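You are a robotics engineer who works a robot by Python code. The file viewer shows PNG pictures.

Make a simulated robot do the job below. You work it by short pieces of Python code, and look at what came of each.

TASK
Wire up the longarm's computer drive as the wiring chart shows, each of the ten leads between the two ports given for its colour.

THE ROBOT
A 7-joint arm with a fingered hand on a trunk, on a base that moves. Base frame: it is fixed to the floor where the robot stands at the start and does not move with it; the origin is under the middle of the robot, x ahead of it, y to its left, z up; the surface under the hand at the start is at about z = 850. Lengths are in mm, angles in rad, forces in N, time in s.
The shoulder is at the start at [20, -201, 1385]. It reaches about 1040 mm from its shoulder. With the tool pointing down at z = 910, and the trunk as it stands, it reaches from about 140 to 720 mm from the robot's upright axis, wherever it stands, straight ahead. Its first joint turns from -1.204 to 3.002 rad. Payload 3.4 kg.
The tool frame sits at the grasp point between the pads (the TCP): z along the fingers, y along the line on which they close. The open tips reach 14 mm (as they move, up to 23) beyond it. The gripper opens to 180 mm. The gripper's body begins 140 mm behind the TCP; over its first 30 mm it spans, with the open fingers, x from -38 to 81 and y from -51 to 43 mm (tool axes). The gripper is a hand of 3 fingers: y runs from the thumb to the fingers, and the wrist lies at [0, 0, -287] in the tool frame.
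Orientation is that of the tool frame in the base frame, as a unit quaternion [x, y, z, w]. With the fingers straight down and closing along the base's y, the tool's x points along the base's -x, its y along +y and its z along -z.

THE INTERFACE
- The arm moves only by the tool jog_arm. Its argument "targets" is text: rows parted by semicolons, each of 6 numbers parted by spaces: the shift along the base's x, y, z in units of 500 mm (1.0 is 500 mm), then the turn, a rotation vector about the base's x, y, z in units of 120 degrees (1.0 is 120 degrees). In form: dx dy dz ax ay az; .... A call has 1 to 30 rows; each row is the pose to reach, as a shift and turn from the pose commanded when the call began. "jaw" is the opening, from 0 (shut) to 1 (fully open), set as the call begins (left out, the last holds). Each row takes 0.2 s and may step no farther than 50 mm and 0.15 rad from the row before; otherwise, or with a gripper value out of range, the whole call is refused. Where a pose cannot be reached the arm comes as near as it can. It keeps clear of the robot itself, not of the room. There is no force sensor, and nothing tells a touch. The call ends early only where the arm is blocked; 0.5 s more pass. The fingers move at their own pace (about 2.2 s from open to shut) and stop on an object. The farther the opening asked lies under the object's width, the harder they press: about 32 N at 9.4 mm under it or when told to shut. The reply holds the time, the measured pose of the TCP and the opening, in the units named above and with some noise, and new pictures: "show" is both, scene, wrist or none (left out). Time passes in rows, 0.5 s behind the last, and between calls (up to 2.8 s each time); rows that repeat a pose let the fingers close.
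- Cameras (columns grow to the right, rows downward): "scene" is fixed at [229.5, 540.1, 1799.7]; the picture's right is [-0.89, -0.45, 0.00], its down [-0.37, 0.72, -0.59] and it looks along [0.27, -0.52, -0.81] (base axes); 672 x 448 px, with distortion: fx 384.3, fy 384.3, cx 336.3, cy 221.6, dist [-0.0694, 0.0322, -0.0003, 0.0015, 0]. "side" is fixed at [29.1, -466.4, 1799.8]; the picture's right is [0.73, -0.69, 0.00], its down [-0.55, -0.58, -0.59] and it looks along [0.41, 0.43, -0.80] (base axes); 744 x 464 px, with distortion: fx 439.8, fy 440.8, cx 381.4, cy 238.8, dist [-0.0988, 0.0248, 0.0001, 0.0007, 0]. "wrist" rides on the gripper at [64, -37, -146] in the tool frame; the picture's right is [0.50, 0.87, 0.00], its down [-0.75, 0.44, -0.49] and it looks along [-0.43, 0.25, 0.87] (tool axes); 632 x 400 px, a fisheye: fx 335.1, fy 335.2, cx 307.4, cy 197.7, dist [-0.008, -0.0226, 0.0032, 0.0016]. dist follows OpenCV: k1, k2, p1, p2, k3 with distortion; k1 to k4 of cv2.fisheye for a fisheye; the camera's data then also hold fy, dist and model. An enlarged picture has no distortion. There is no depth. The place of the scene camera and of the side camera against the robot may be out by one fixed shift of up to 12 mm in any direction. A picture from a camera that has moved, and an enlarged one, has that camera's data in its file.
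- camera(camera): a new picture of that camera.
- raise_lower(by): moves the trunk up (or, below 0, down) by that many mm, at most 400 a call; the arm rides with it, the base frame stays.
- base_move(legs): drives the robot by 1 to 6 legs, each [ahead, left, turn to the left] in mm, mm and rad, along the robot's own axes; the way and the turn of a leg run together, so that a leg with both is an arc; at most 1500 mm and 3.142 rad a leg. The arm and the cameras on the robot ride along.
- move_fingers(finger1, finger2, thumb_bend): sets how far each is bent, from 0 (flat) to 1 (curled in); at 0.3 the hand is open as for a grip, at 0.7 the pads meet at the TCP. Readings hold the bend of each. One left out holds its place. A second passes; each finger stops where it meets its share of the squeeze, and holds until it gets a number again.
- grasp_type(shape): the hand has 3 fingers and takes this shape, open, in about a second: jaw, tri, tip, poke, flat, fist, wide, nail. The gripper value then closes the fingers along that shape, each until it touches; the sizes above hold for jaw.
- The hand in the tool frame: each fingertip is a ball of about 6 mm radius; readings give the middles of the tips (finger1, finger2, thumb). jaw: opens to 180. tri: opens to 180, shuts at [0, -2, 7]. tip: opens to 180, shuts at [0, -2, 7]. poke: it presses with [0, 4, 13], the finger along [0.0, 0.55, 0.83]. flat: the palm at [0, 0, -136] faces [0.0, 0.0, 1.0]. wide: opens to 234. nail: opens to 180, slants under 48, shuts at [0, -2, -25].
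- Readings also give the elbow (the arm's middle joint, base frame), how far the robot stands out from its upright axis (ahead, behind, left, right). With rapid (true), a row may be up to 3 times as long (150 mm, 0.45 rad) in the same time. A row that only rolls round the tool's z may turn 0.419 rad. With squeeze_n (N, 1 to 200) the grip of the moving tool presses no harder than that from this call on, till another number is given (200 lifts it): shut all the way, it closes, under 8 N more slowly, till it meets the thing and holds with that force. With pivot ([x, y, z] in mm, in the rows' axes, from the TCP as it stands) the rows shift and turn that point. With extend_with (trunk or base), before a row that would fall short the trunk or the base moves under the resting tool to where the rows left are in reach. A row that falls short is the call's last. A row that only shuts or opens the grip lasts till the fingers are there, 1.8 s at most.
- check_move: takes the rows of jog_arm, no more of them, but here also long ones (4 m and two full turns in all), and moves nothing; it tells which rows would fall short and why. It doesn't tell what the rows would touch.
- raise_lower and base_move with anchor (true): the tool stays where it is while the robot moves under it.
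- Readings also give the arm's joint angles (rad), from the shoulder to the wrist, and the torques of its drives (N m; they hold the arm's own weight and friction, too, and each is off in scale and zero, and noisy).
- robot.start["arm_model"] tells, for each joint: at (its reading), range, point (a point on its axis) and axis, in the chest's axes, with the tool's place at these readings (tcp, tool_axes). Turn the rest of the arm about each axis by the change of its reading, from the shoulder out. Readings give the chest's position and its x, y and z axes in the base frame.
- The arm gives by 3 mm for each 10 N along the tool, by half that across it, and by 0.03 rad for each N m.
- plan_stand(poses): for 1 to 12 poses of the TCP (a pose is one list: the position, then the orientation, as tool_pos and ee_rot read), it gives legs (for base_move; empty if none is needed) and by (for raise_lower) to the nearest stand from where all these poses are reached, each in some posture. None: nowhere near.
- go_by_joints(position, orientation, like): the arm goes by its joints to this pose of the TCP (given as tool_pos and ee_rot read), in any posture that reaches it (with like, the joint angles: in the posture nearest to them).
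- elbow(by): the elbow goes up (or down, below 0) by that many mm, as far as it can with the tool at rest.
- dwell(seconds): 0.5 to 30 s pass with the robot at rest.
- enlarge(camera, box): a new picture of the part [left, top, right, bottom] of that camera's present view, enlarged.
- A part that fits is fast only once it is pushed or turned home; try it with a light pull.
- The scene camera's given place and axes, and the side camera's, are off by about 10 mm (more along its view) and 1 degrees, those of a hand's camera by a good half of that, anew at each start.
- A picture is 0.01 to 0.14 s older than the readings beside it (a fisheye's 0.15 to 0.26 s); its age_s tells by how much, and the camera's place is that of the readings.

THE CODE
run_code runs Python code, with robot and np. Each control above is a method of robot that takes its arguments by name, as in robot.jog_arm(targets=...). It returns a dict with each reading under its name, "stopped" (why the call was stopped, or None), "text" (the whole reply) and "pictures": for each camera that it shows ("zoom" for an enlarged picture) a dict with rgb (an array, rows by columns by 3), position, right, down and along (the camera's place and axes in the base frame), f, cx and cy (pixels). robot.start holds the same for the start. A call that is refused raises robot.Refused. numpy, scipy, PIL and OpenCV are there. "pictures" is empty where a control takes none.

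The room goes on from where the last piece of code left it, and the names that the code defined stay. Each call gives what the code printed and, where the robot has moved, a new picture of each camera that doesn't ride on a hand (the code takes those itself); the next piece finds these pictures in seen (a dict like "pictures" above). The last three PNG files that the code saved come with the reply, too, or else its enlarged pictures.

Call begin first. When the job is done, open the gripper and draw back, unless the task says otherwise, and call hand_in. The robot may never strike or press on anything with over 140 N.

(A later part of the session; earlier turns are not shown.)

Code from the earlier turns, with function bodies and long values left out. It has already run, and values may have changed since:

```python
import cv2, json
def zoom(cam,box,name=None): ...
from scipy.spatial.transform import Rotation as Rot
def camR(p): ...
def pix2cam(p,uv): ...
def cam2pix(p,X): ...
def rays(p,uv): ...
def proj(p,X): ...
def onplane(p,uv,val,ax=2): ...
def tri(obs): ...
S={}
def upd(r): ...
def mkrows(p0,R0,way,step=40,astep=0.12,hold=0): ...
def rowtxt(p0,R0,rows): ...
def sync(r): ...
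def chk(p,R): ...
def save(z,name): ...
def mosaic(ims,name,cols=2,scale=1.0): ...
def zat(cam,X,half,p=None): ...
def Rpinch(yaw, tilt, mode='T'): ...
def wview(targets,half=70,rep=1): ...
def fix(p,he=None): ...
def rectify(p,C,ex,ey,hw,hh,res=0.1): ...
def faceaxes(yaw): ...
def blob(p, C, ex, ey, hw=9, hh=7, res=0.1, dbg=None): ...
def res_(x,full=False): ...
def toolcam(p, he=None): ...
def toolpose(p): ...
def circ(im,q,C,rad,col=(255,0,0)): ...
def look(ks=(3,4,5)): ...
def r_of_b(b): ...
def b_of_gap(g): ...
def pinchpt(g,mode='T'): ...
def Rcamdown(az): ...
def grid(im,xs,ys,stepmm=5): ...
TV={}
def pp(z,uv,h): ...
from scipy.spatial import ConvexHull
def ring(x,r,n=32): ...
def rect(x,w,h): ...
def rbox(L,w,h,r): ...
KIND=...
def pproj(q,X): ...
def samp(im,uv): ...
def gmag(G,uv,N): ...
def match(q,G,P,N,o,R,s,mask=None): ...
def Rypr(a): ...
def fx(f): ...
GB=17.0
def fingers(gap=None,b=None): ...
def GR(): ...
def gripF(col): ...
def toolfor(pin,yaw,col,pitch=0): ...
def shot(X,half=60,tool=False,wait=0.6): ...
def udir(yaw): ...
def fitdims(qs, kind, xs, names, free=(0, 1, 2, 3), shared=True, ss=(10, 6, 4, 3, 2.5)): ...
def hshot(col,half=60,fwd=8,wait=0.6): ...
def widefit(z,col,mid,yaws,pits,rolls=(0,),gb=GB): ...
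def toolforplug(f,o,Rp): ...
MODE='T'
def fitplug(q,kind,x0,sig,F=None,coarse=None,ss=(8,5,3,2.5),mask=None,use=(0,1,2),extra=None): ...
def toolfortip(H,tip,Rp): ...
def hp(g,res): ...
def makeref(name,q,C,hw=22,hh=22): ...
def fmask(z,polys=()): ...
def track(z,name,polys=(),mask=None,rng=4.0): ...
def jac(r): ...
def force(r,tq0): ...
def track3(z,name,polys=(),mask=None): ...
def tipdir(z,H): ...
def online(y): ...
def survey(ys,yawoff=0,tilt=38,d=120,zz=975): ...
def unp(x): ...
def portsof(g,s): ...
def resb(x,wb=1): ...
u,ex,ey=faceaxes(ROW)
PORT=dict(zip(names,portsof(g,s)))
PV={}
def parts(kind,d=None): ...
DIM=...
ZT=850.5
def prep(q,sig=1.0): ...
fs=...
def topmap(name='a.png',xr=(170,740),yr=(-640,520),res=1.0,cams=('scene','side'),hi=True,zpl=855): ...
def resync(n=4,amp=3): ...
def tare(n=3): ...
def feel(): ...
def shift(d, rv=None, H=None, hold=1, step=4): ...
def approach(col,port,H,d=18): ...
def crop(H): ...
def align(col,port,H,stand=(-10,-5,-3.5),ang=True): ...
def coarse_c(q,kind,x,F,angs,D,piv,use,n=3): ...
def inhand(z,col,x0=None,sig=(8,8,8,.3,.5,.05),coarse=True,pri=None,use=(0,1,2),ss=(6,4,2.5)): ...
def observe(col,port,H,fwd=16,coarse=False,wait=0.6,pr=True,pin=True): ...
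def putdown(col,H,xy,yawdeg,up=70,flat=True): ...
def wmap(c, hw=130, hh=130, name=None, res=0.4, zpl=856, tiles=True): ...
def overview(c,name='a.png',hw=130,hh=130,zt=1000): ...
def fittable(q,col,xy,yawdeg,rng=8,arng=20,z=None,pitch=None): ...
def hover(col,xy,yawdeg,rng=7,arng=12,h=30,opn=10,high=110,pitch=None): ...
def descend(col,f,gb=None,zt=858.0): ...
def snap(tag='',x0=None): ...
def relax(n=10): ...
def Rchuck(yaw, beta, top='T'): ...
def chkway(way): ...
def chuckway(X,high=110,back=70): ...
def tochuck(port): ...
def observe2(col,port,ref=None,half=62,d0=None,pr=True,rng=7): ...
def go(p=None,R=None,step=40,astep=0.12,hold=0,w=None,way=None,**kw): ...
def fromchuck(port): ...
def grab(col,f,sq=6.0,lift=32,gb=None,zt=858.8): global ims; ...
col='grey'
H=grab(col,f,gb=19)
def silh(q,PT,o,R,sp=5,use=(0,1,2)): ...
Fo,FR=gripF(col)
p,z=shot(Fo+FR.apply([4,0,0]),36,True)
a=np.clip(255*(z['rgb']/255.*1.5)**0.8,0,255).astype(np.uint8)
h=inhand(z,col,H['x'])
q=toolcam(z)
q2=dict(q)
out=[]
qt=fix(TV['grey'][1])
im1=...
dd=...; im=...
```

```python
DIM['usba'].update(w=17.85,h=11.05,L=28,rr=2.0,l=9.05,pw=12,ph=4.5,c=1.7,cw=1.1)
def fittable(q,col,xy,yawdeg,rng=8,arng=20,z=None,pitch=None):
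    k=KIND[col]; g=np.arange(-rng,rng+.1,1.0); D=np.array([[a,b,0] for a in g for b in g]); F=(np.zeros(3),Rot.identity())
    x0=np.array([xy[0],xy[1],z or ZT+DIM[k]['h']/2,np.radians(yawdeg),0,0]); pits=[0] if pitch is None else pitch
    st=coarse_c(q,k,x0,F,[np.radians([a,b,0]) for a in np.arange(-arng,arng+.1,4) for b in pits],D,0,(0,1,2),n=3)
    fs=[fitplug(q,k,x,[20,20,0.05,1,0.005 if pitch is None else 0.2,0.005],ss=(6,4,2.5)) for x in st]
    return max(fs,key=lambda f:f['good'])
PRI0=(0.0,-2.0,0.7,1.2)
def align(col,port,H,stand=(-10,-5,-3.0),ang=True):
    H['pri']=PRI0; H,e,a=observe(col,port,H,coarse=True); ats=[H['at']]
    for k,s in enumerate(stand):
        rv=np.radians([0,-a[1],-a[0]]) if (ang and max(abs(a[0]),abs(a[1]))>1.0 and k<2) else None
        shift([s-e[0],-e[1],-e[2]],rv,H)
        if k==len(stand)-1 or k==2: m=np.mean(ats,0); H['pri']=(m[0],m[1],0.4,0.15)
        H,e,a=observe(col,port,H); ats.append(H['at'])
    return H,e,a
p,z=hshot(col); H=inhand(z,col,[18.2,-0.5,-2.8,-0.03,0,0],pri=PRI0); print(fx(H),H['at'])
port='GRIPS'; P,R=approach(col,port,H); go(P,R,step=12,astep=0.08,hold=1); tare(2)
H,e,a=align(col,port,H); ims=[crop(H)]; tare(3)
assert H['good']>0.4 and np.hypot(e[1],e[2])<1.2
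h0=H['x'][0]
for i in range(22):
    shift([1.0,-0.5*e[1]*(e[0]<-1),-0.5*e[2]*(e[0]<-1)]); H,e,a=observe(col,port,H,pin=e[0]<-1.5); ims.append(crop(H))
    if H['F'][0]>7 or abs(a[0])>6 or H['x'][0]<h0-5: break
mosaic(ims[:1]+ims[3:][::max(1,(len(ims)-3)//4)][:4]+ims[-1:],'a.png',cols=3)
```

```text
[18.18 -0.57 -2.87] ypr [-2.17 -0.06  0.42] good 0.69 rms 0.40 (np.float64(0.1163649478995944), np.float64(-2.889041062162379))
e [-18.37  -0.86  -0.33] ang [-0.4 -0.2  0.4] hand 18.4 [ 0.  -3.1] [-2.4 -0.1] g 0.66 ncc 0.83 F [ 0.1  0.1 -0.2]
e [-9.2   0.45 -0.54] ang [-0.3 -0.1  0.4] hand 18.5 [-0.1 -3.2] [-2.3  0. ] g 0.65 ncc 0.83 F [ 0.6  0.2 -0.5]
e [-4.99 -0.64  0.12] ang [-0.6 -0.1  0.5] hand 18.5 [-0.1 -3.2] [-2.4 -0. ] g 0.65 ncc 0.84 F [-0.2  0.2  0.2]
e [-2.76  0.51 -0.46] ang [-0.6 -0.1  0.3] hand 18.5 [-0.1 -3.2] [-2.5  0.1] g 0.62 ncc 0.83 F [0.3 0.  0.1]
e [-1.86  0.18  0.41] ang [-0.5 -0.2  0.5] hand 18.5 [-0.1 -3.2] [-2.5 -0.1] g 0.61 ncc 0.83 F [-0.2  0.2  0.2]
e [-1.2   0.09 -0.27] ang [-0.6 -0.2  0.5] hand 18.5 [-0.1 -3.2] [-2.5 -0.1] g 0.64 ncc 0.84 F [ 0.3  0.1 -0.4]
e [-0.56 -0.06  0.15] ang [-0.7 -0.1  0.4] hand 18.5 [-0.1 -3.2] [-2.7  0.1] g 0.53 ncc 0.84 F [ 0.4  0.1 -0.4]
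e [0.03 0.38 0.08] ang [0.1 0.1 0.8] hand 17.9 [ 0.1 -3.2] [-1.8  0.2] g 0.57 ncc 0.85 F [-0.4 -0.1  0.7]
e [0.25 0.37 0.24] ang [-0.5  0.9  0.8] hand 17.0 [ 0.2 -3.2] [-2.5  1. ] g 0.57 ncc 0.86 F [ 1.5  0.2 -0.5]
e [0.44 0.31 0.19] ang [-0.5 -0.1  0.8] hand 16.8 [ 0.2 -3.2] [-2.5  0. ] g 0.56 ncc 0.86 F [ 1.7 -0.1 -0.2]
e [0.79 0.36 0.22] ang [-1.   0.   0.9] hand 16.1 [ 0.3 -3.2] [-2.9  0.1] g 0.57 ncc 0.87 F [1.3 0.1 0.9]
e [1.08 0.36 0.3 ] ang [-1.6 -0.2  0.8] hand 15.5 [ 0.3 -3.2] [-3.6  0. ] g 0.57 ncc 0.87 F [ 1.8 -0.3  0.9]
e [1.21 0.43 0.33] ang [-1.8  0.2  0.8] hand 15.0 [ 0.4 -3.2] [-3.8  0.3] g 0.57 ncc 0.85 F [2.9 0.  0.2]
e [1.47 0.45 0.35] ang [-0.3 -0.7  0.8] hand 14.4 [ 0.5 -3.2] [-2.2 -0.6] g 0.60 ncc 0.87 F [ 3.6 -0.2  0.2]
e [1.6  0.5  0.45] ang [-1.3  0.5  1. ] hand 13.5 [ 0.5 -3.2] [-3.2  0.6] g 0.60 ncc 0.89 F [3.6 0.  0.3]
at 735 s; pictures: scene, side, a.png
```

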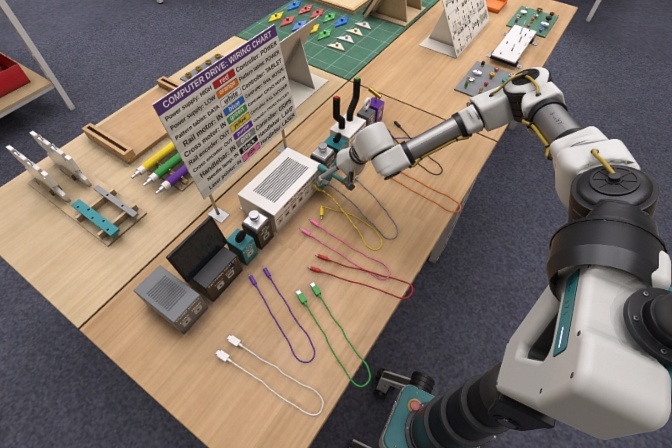

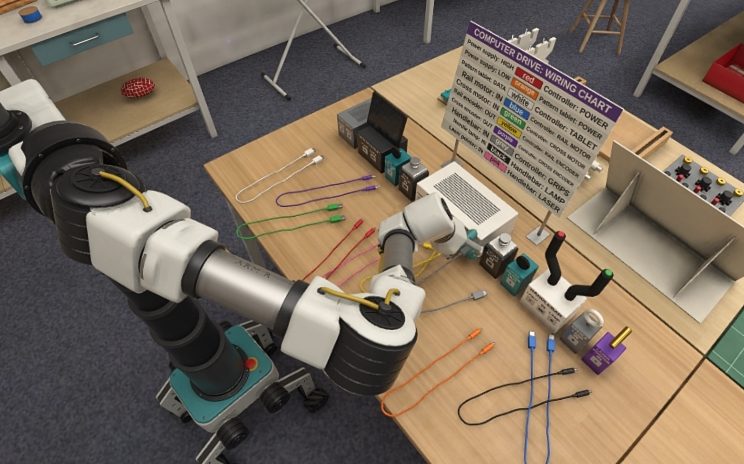

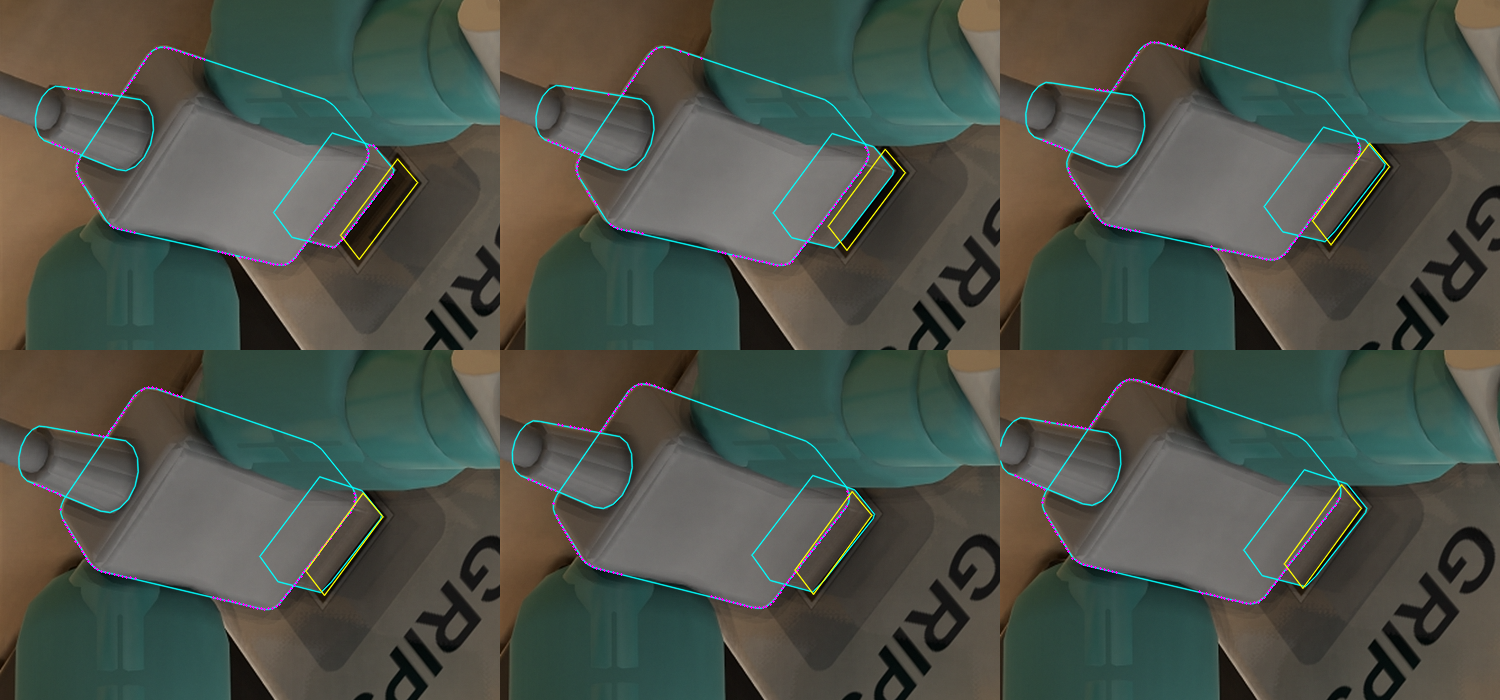

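```python
print(S['last']['fingertips'][:2],S['last']['bend']); ims=[]
go(hold=1,squeeze_n=20); fingers(b=0.70); H,e,a=observe(col,port,H,pin=False); ims.append(crop(H)); print(S['last']['fingertips'][:2],S['last']['bend'])
for i in range(12):
    if H['F'][0]>12 or abs(a[0])>7 or abs(a[1])>7 or H['x'][0]<7 or e[0]>5.5: break
    shift([1.0,0,0]); H,e,a=observe(col,port,H,pin=False); ims.append(crop(H)); print('    ',S['last']['fingertips'][:2])
mosaic(ims[::max(1,len(ims)//5)][:5]+ims[-1:],'a.png',cols=3)
```

```text
[[12.9, 5.0, 7.1], [-12.6, 4.1, 6.7]] [0.67, 0.67, 1.0]
e [-3.94  0.45 11.27] ang [ -0.6 -35.9  -0.6] hand 8.2 [ 0.1 -3.2] [ -2.7 -35.8] g 0.12 ncc 0.92 F [-0.2  0.1  0.3]
[[13.7, 6.1, 9.9], [-13.2, 7.4, 9.6]] [0.66, 0.66, 1.0]
at 737 s; pictures: scene, side, a.png
```

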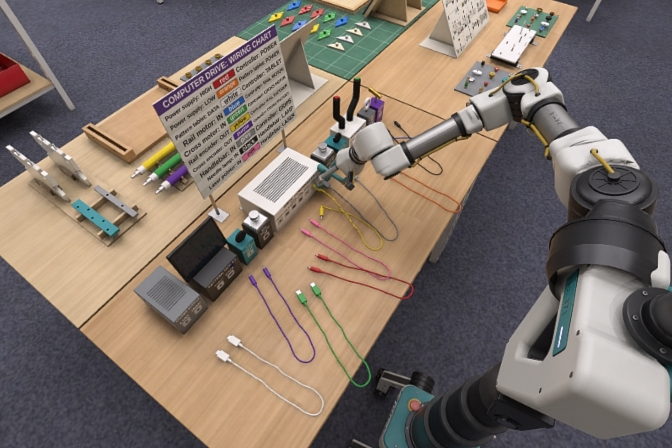

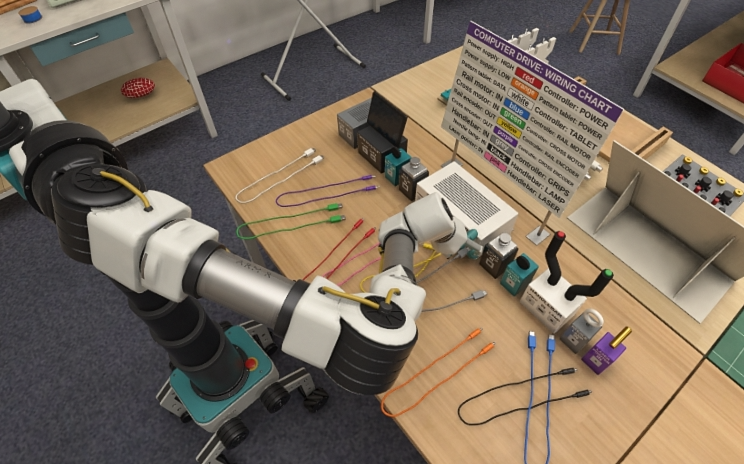

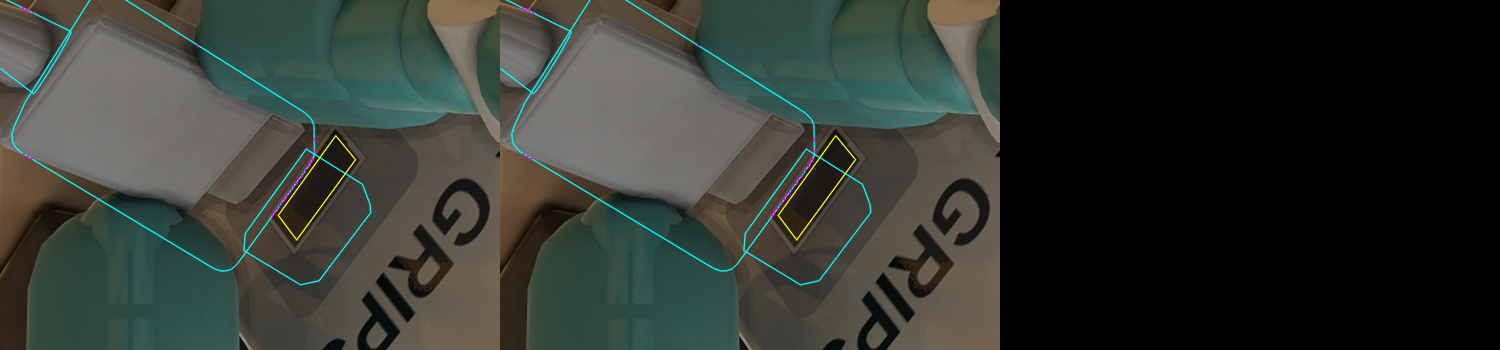

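```python
shift([-35,-10,0],step=6)
p,z=hshot(col,70,0); H=inhand(z,col,[6,0,-3,0,-0.2,0],pri=(0,-2,1,3)); print(fx(H)); ims=[H['im']]
if H['good']<0.35: H['x']=np.array([6,0,-2,0,-0.1,0]); H['o']=Fo+FR.apply(H['x'][:3])
putdown(col,H,(598,-178),-6,up=35)
go(hold=1,squeeze_n=15)
p,z=shot([585,-178,856],70); f=fittable(fix(z),col,(598,-178),-6,rng=14,arng=24); print(fx(f)); ims.append(f['im'])
mosaic(ims,'a.png',scale=0.8)
```

```text
[ 6.75 -0.29 -8.54] ypr [-7.74 -2.13  2.53] good 0.65 rms 0.37
[ 600.53 -181.03  856.02] ypr [-14.64   0.02  -0.03] good 0.72 rms 0.49
at 746 s; pictures: scene, side, a.png
```

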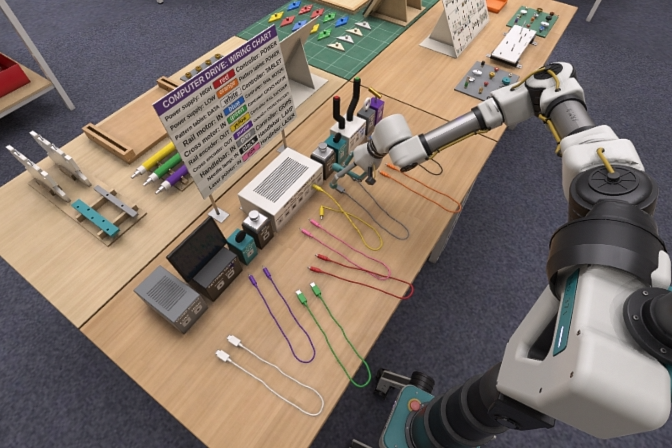

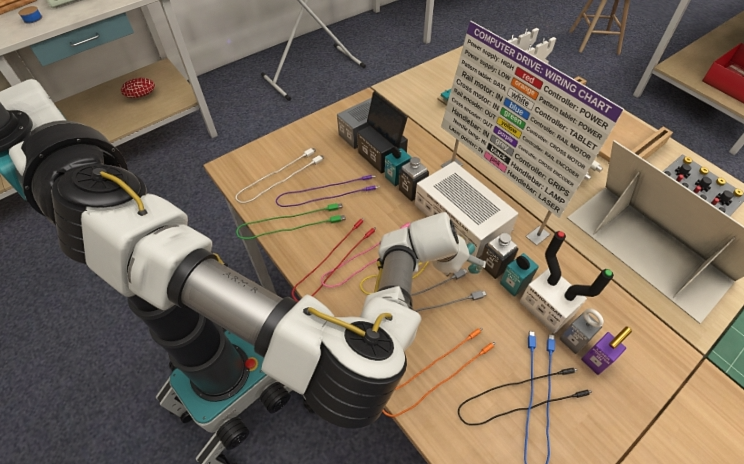

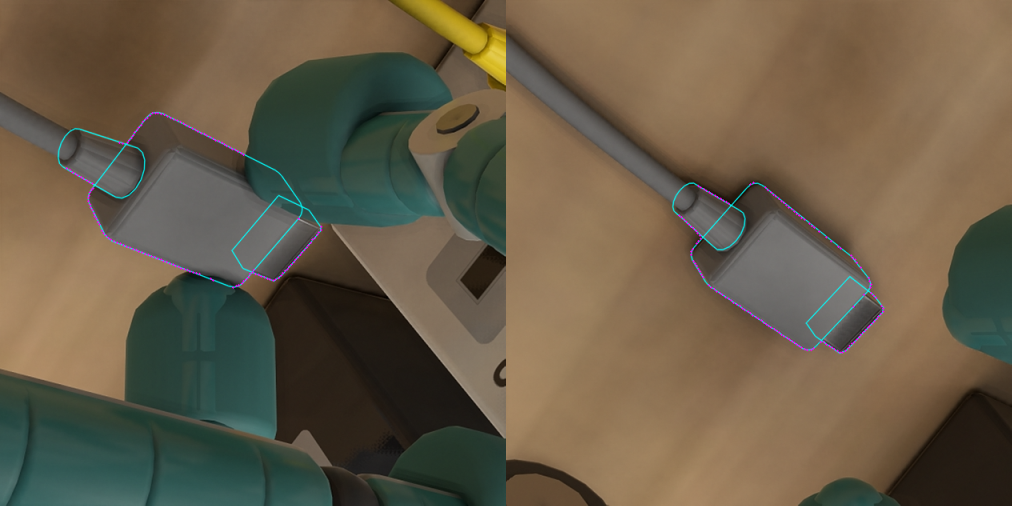

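```python
def grab(col,f,b=None,lift=32,gb=None,zt=857.8):
    descend(col,f,gb,zt+2.5); tare(2); go(S['p']+[0,0,-2.5],hold=1)
    for k in range(3):
        F=feel()
        if F[2]>-0.9: break
        go(S['p']+[0,0,0.8],hold=1); print('touch',F)
    fingers(b=b or b_of_gap(DIM[KIND[col]]['w']-6)); robot.dwell(seconds=0.6)
    go(S['p']+[0,0,6],step=2); r=go(S['p']+[0,0,lift-6],step=6,hold=2)
    p,z=hshot(col); H=inhand(z,col,[(gb or GB)-1.5,0,-1.5,0,f['x'][4],0],pri=PRI0); print('held',fx(H),np.round(H['at'],1),r['fingertips'][:2],r['bend'][:2]); H['full']=p
    return H
H=grab(col,f,b=0.70,gb=20); robot.dwell(seconds=3); p,z=hshot(col); H=inhand(z,col,H['x'],pri=PRI0); print(fx(H)); save(H['im'],'a.png')
```

```text
touch [ 1.53  0.13 -1.35]
touch [ 1.48 -0.15 -1.78]
held [16.4  -0.46 -4.89] ypr [-0.82  0.38  0.63] good 0.63 rms 0.37 [-0.2 -4.8] [[12.6, 6.0, 9.9], [-14.5, 5.6, 9.0]] [0.66, 0.66]
[16.45 -0.48 -4.91] ypr [-0.8   0.3   0.62] good 0.63 rms 0.37
at 760 s; pictures: scene, side, a.png
```

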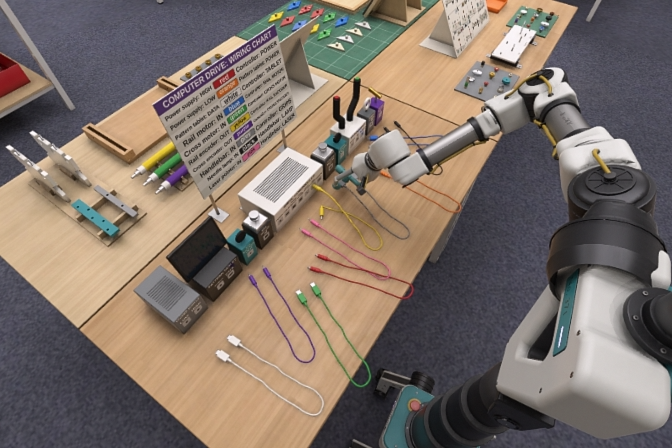

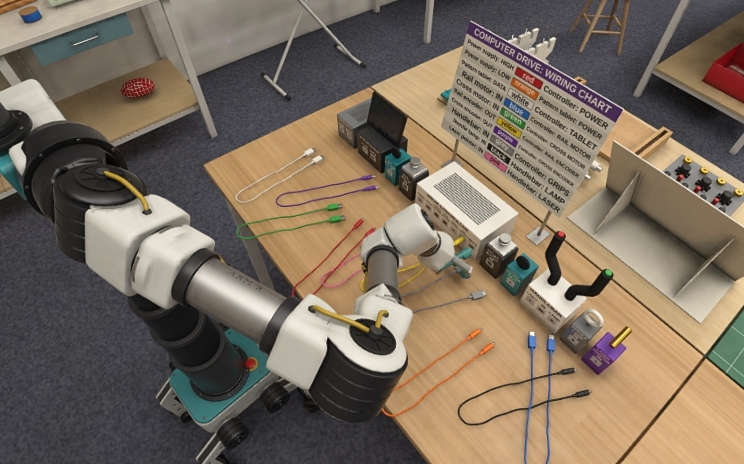

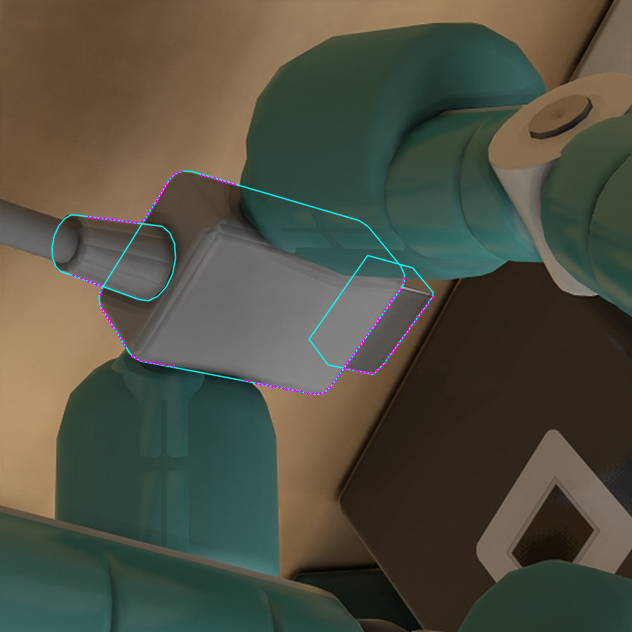

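```python
PRI0=(0.0,-3.5,0.7,2.5)
def push1(col,port,H,e,target,fmax=11,slip=9,n=30):
    ims=[crop(H)]; h0=H['x'][0]
    for i in range(n):
        free=e[0]<-1
        shift([1.0 if (free or H['F'][0]<1.5) else 1.4,-0.5*e[1]*free,-0.5*e[2]*free]); H,e,a=observe(col,port,H,pin=e[0]<-1.5); ims.append(crop(H))
        if H['F'][0]>fmax or abs(a[0])>7 or abs(a[1])>7 or H['x'][0]<h0-slip or e[0]>target: break
        if e[0]<1.2 and H['F'][0]>3 and np.hypot(e[1],e[2])>1.3: break
    print(S['last']['fingertips'][:2])
    mosaic([ims[0],ims[len(ims)//2],ims[-1]],'a.png',cols=3,scale=0.85); return H,e,a
port='GRIPS'; P,R=approach(col,port,H); go(P,R,step=12,astep=0.08,hold=1); tare(2)
H,e,a=align(col,port,H); tare(3)
assert H['good']>0.4 and np.hypot(e[1],e[2])<1.2
H,e,a=push1(col,port,H,e,6)
```

```text
e [-17.22  -0.53  -1.21] ang [-0.3 -0.6  0.7] hand 17.0 [-0.6 -5.5] [-0.7 -0.1] g 0.67 ncc 0.82 F [ 1.2 -0.1 -1.3]
e [-9.85  0.24  0.06] ang [-0.3 -0.6  0.8] hand 17.1 [-0.7 -5.6] [-0.8 -0.1] g 0.65 ncc 0.80 F [ 2.4  0.  -2.2]
e [-4.66 -0.17 -0.47] ang [-0.2 -0.9  1. ] hand 17.3 [-0.8 -5.8] [-0.7 -0.4] g 0.64 ncc 0.82 F [ 0.6  0.1 -0.6]
e [-2.92  0.13  0.52] ang [-0.3 -0.8  0.8] hand 17.2 [-0.7 -5.7] [-0.8 -0.2] g 0.64 ncc 0.83 F [ 1.5  0.  -1.4]
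e [-1.87 -0.22  0.09] ang [-0.4 -0.9  0.8] hand 17.2 [-0.7 -5.7] [-0.9 -0.2] g 0.61 ncc 0.83 F [ 0.8 -0.1 -0.9]
e [-1.39 -0.31  0.59] ang [-0.3 -0.7  0.8] hand 17.2 [-0.7 -5.7] [-0.9 -0.1] g 0.62 ncc 0.83 F [ 0.8  0.1 -0.9]
e [-0.72 -0.46 -0.09] ang [-0.5 -0.6  0.7] hand 17.2 [-0.7 -5.7] [-1. -0.] g 0.56 ncc 0.84 F [ 0.1  0.1 -0.2]
e [0.02 0.26 0.06] ang [-0.  -0.1  1.3] hand 16.5 [-0.6 -5.6] [-0.6  0.5] g 0.57 ncc 0.84 F [ 0.5  0.1 -0.2]
e [0.23 0.18 0.05] ang [ 0.  -1.4  1.1] hand 16.3 [-0.5 -5.6] [-0.5 -0.8] g 0.53 ncc 0.85 F [ 1.1 -0.  -0.6]
e [0.51 0.29 0.12] ang [-0.7 -0.3  1.1] hand 15.4 [-0.5 -5.6] [-1.2  0.2] g 0.56 ncc 0.85 F [ 1.4  0.1 -0. ]
e [0.84 0.37 0.19] ang [-1.2 -0.1  1.2] hand 14.8 [-0.4 -5.7] [-1.8  0.4] g 0.55 ncc 0.86 F [ 2.  -0.2 -0.1]
e [1.1  0.37 0.16] ang [-1.7 -0.9  1.2] hand 14.2 [-0.4 -5.6] [-2.2 -0.4] g 0.57 ncc 0.86 F [ 2.9 -0.  -0.3]
e [1.51 0.39 0.22] ang [-0.9 -2.2  0.9] hand 13.5 [-0.3 -5.7] [-1.3 -1.5] g 0.58 ncc 0.86 F [ 4.  -0.3 -0.6]
e [1.73 0.5  0.37] ang [-0.7 -0.8  0.9] hand 12.1 [-0.2 -5.7] [-1.2 -0.3] g 0.58 ncc 0.87 F [ 4.7 -0.4 -0.3]
e [1.75 0.52 0.45] ang [-0.4 -0.2  0.7] hand 11.0 [-0.1 -5.7] [-0.9  0.3] g 0.59 ncc 0.89 F [ 4.5 -0.3 -0.2]
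e [ 1.52 -0.04  0.32] ang [-2.1 -0.3  0.7] hand 7.9 [-0.6 -5.6] [-2.6  0.4] g 0.45 ncc 0.94 F [ 2.1 -0.3 -1. ]
[[10.2, 3.1, 8.1], [-11.4, 3.6, 7.4]]
at 782 s; pictures: scene, side, a.png
```

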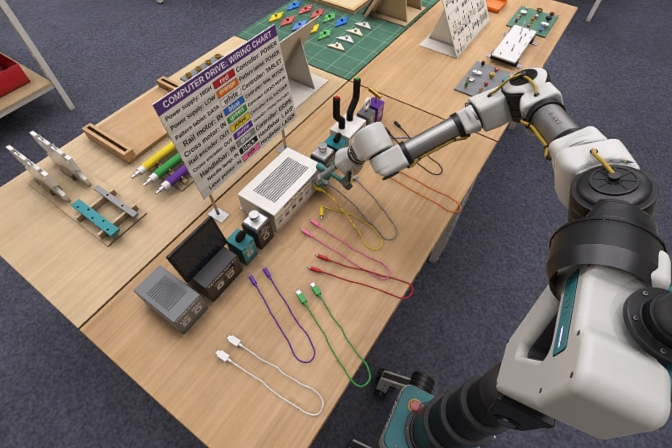

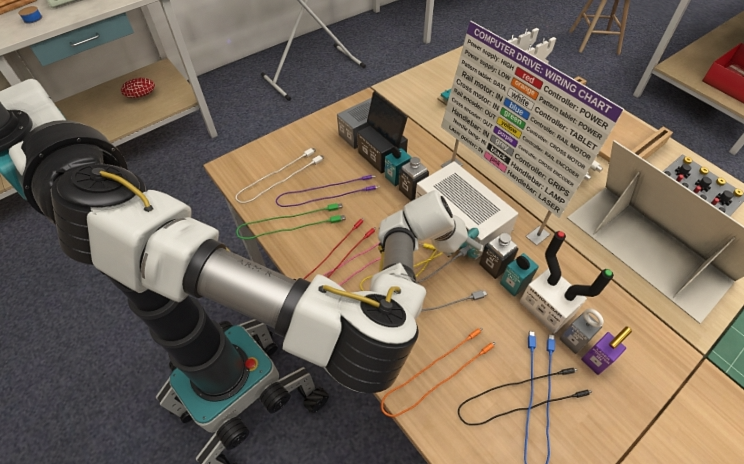

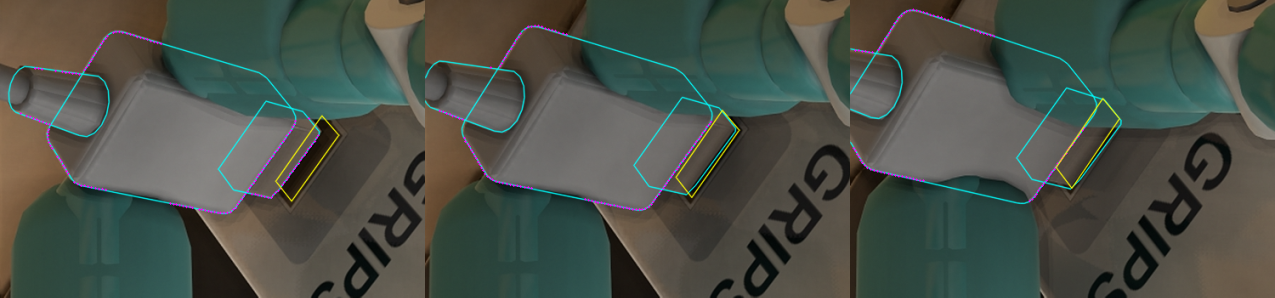

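```python
p,z=hshot(col,62,10); h=inhand(z,col,H['x'],pri=(0,-5,2,6),use=(0,2)); print(fx(h),h['at']); ims=[h['im']]
shift([-5,0,0],step=1.5); p,z=hshot(col,62,10); h=inhand(z,col,h['x'],pri=(0,-5,2,6)); print(fx(h),h['at'],S['last']['fingertips'][:2],feel()); ims.append(h['im'])
ims.append(zat('scene',PORT[port]-15*u,36))
mosaic(ims,'a.png',cols=3,scale=0.75)
```

```text
[ 7.69 -0.32 -5.27] ypr [-1.67  0.54  0.78] good 0.55 rms 0.34 (np.float64(-0.10010787502275234), np.float64(-5.194732669214665))
[ 9.04 -0.42 -4.76] ypr [-1.91 -1.54  0.34] good 0.56 rms 0.31 (np.float64(-0.11602880903285478), np.float64(-5.001945317057953)) [[11.2, 4.5, 8.8], [-11.7, 4.2, 9.1]] [-0.07 -0.07  0.22]
at 785 s; pictures: scene, side, a.png
```

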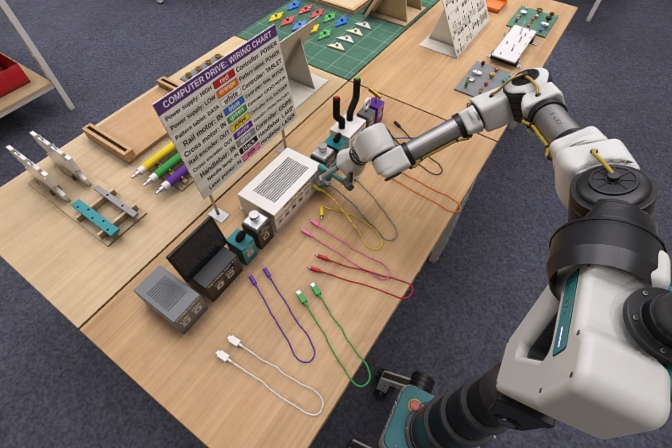

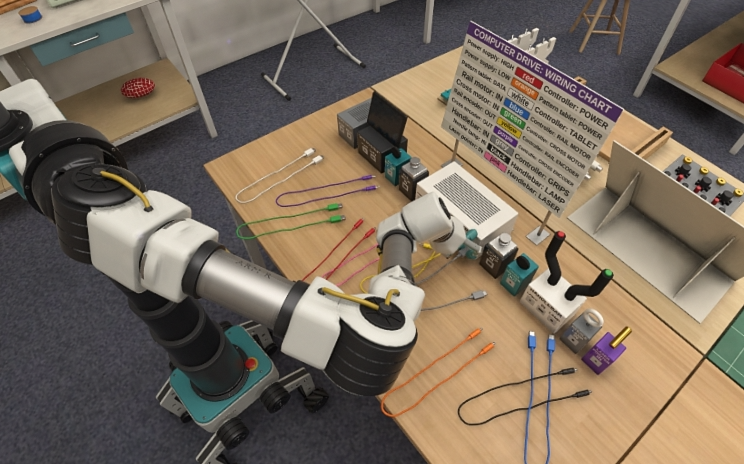

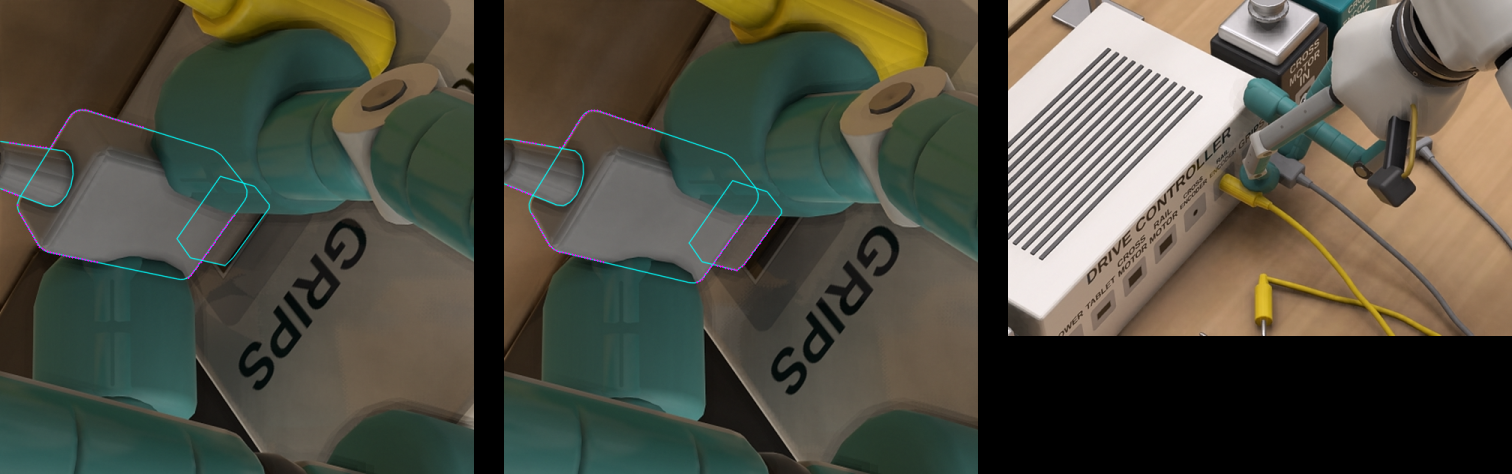

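```python
H=h; H['pri']=(-0.1,-5.0,0.5,0.3); H,e,a=observe(col,port,H)
shift([-2.5-e[0],-e[1],-e[2]],np.radians([0,-a[1],-a[0]]),H); H,e,a=observe(col,port,H); tare(2)
shift([-2.0-e[0],-e[1],-e[2]]); H,e,a=observe(col,port,H)
H,e,a=push1(col,port,H,e,5,slip=5)
```

```text
e [-2.75  0.17  0.63] ang [-1.4 -1.9  0.4] hand 9.0 [-0.1 -5. ] [-1.9 -1.4] g 0.50 ncc 0.89 F [ 0.6 -0.  -0.6]
e [-2.38  0.17  0.48] ang [ 0.  -0.3  0.4] hand 9.0 [-0.1 -5. ] [-2.  -1.6] g 0.51 ncc 0.90 F [ 0.7  0.1 -0.1]
e [-1.75  0.04 -0.02] ang [-0.2 -0.3  0.4] hand 9.0 [-0.1 -5. ] [-2.1 -1.6] g 0.52 ncc 0.90 F [-0.2 -0.   0.3]
e [-1.05  0.39  0.17] ang [-0.1 -0.3  0.5] hand 9.0 [-0.1 -5. ] [-2.1 -1.7] g 0.53 ncc 0.91 F [ 1.2 -0.1 -1.2]
e [-0.42  0.81  0.42] ang [ 0.8 -0.7  1. ] hand 8.8 [-0. -5.] [-1.3 -2. ] g 0.44 ncc 0.93 F [ 1.  -0.1 -0.1]
e [-0.11  0.47  0.49] ang [ 0.5 -0.8  0.5] hand 8.3 [-0.1 -5. ] [-1.6 -2. ] g 0.47 ncc 0.92 F [ 1.3 -0.3  0.3]
e [0.32 0.41 0.44] ang [-0.3 -2.   0.6] hand 7.7 [-0.2 -5. ] [-2.4 -3.3] g 0.44 ncc 0.94 F [ 1.6 -0.   0.5]
e [0.58 0.35 0.45] ang [ 1.5 -2.2 -0.3] hand 7.1 [ 0.1 -5. ] [-0.5 -3.5] g 0.42 ncc 0.91 F [ 1.6 -0.6  1. ]
e [0.61 0.47 0.61] ang [ 0.6 -1.1  0.2] hand 5.4 [ 0.  -5.1] [-1.4 -2.5] g 0.41 ncc 0.96 F [ 3.2 -0.1 -0.7]
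e [0.89 0.57 0.47] ang [ 0.4 -3.7  0.5] hand 4.7 [ 0.  -5.1] [-1.6 -5. ] g 0.39 ncc 0.98 F [ 1.9 -0.2  1. ]
e [0.93 0.5  0.48] ang [ 0.2 -3.2  0.5] hand 2.6 [-0.1 -5.1] [-1.9 -4.6] g 0.35 ncc 0.98 F [ 1.4 -0.   1.1]
[[11.1, 4.4, 8.2], [-12.1, 3.5, 7.9]]
at 798 s; pictures: scene, side, a.png
```

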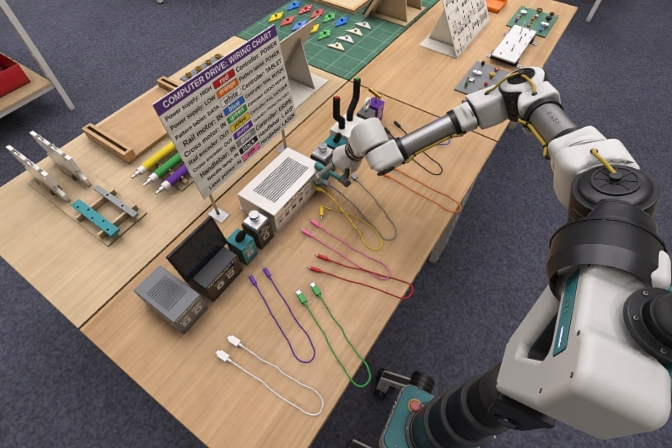

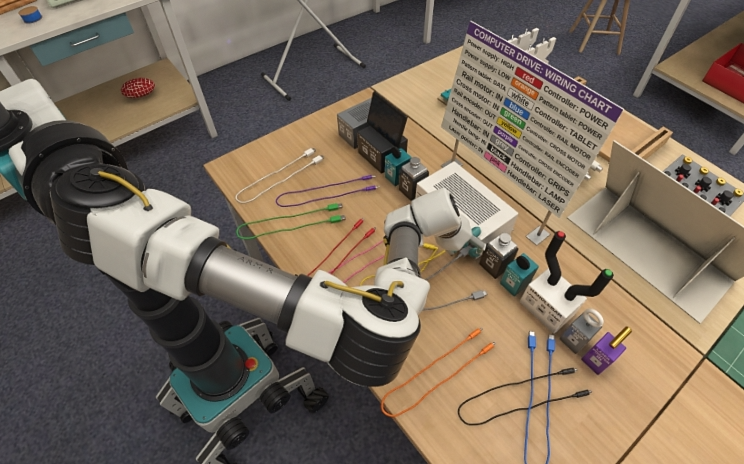

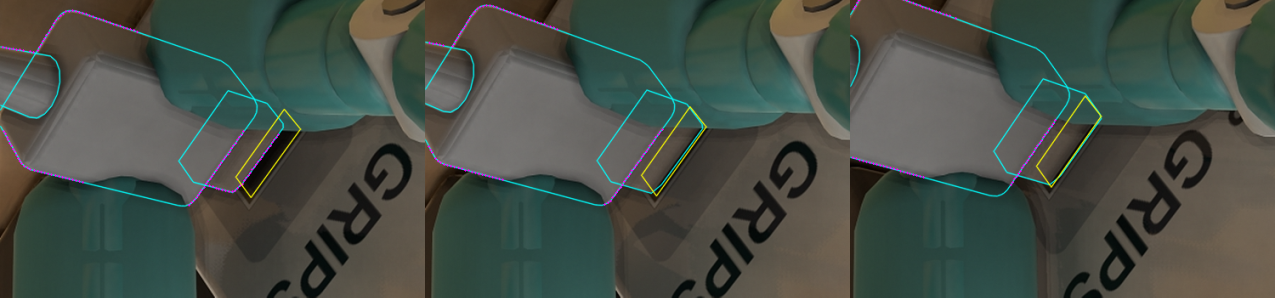

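```python
shift([-8,0,0],step=2); shift([-35,-15,0],step=5)
p,z=hshot(col,62,0); h=inhand(z,col,[4,0,-5,0,-0.05,0],pri=(0,-5,2,6)); print(fx(h),h['at']); ims=[h['im'],zat('scene',S['p'],36),zat('side',S['p'],38)]
Fo,FR=gripF(col)
def ballz(): 
    T=np.array(S['last']['fingertips'][:2]); return (S['p']+S['R'].apply(T))[:,2]
go(S['p']+[0,0,866-ballz().mean()],step=5,hold=1); tare(2)
for i in range(9):
    go(S['p']+[0,0,-1.2],hold=1); p,z=hshot(col,62,0); h=inhand(z,col,h['x'],pri=(0,-5,2,6),coarse=False)
    print(ballz().round(1),fx(h),feel().round(1),S['last']['fingertips'][:2])
mosaic(ims,'a.png',cols=3,scale=0.75)
```

```text
[ 5.41 -0.97 -5.12] ypr [-2.13 -6.4   1.  ] good 0.64 rms 0.37 (np.float64(-0.7697375491493857), np.float64(-5.724194875380416))
[865.2 864.4] [ 4.59 -0.48 -4.33] ypr [-2.32 -5.74  0.76] good 0.66 rms 0.32 [ 0.5 -0.4 -0.3] [[10.3, 5.0, 8.8], [-11.2, 4.7, 9.6]]
[864.  863.2] [ 4.65 -0.49 -4.38] ypr [-2.29 -5.55  0.64] good 0.66 rms 0.32 [-0.3  0.  -0.1] [[10.3, 5.0, 8.8], [-11.2, 4.7, 9.6]]
[862.8 862. ] [ 4.65 -0.49 -4.39] ypr [-2.3  -5.51  0.74] good 0.65 rms 0.32 [ 0.1 -0.2 -0.3] [[10.3, 5.0, 8.8], [-11.2, 4.7, 9.6]]
[861.6 860.8] [ 4.65 -0.5  -4.41] ypr [-2.36 -5.3   0.76] good 0.66 rms 0.34 [-0.1 -0.1 -0.1] [[10.3, 5.0, 8.8], [-11.2, 4.7, 9.6]]
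[860.4 859.6] [ 4.64 -0.52 -4.57] ypr [-2.3  -4.44  0.58] good 0.64 rms 0.33 [ 0.1 -0.  -0.5] [[10.3, 5.0, 8.8], [-11.2, 4.7, 9.6]]
[859.3 858.4] [ 4.65 -0.55 -4.98] ypr [-2.07 -1.28  0.45] good 0.61 rms 0.33 [ 0.5  0.1 -1.6] [[11.9, 5.5, 9.0], [-11.2, 4.7, 9.6]]
[858.1 857.2] [ 4.48 -0.46 -5.01] ypr [-2.07 -0.32  0.17] good 0.65 rms 0.34 [ 1.7  0.  -2.8] [[11.9, 5.5, 9.0], [-11.2, 4.7, 9.6]]
[857.1 856.6] [ 5.05 -0.57 -4.71] ypr [-1.73 -0.18 -0.32] good 0.66 rms 0.33 [ 0.2  0.4 -3.5] [[9.9, 5.3, 8.7], [-12.1, 5.2, 9.1]]
[856. 856.] [ 4.84 -0.39 -4.56] ypr [-1.85 -0.13 -0.22] good 0.65 rms 0.35 [ 2.3  0.5 -7. ] [[11.7, 5.4, 8.6], [-11.9, 4.7, 8.2]]
at 816 s; pictures: scene, side, a.png
```

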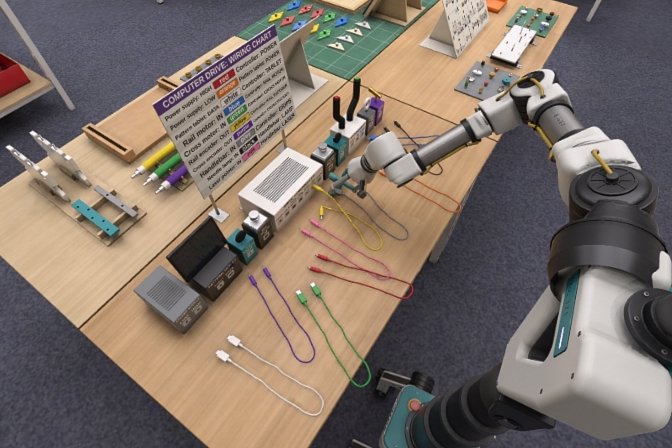

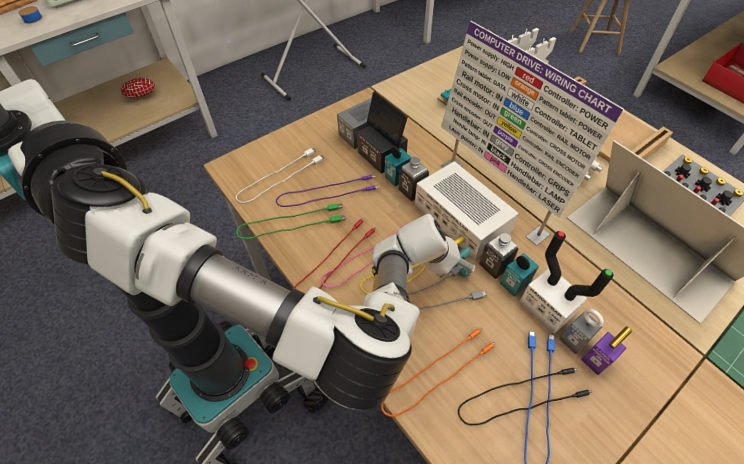

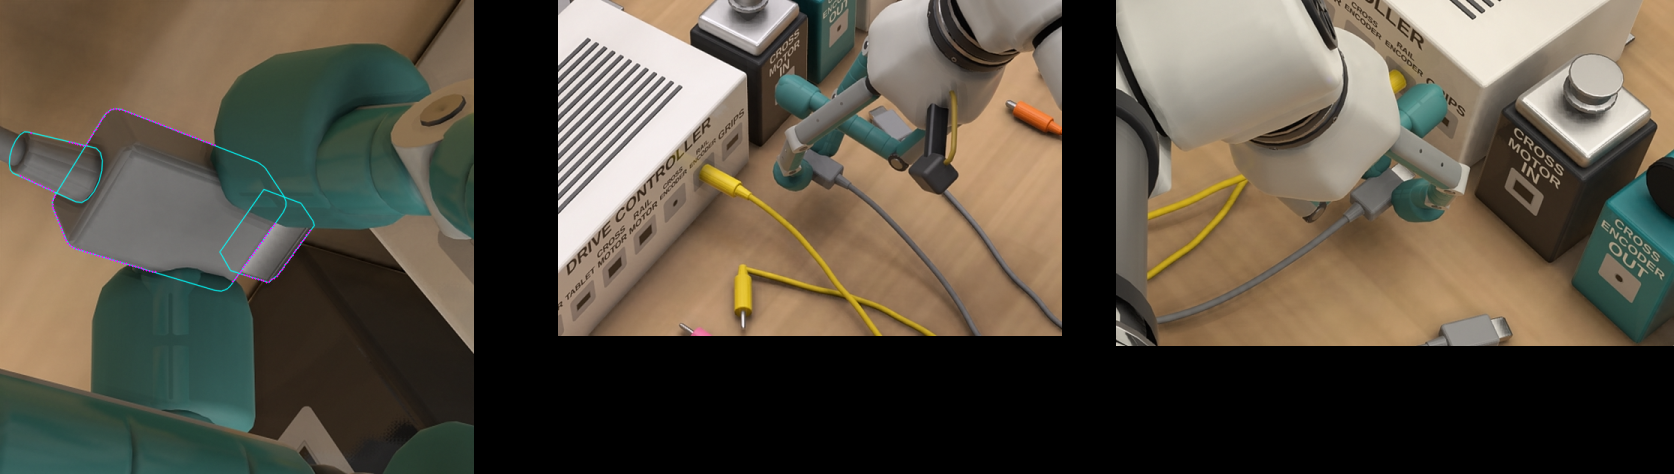

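```python
go(S['p']+[0,0,2.5],hold=1); fingers(gap=28); go(S['p']+[0,0,30],step=10)
def gripF(col): return pinchpt(S.get('gw') or DIM[KIND[col]]['w'],MODE),GR()
def hshot(col,half=60,fwd=None,wait=0.6):
    Fo,FR=gripF(col); return shot(Fo+FR.apply([GB-9 if fwd is None else fwd+GB-17,0,0]),half,True,wait)
S['gw']=5.0; GB=32.5
tp=S['p']+S['R'].apply(gripF(col)[0]); print(tp)
p,z=shot([tp[0]-5,tp[1],856],70); f=fittable(fix(z),col,(tp[0]+8,tp[1]),-6,rng=10,arng=16); print(fx(f)); assert f['good']>0.45
fingers(gap=22); go(hold=1,squeeze_n=14)
def grab(col,f,b=None,lift=32,gb=None,zt=857.8):
    descend(col,f,gb,zt)
    fingers(b=b or b_of_gap(DIM[KIND[col]]['w']-6)); robot.dwell(seconds=0.6)
    go(S['p']+[0,0,6],step=2); r=go(S['p']+[0,0,lift-6],step=6,hold=2)
    p,z=hshot(col); H=inhand(z,col,[(gb or GB)-1.5,0,-2.5,0,f['x'][4],0],pri=PRI0); print('held',fx(H),np.round(H['at'],1),r['fingertips'][:2],r['bend'][:2]); H['full']=p
    return H
H=grab(col,f,b=0.72,zt=858.3,lift=20); mosaic([f['im'],H['im']],'a.png',scale=0.8)
```

```text
[ 594.43 -165.58  889.66]
[ 603.39 -167.63  856.02] ypr [-16.39   0.07  -0.02] good 0.69 rms 0.40
held [34.25 -0.59 -3.41] ypr [-0.94  0.98 -0.22] good 0.40 rms 0.22 [-0.  -2.8] [[6.3, 3.3, 5.9], [-7.5, 2.9, 5.8]] [0.7, 0.7]
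at 829 s; pictures: scene, side, a.png
```

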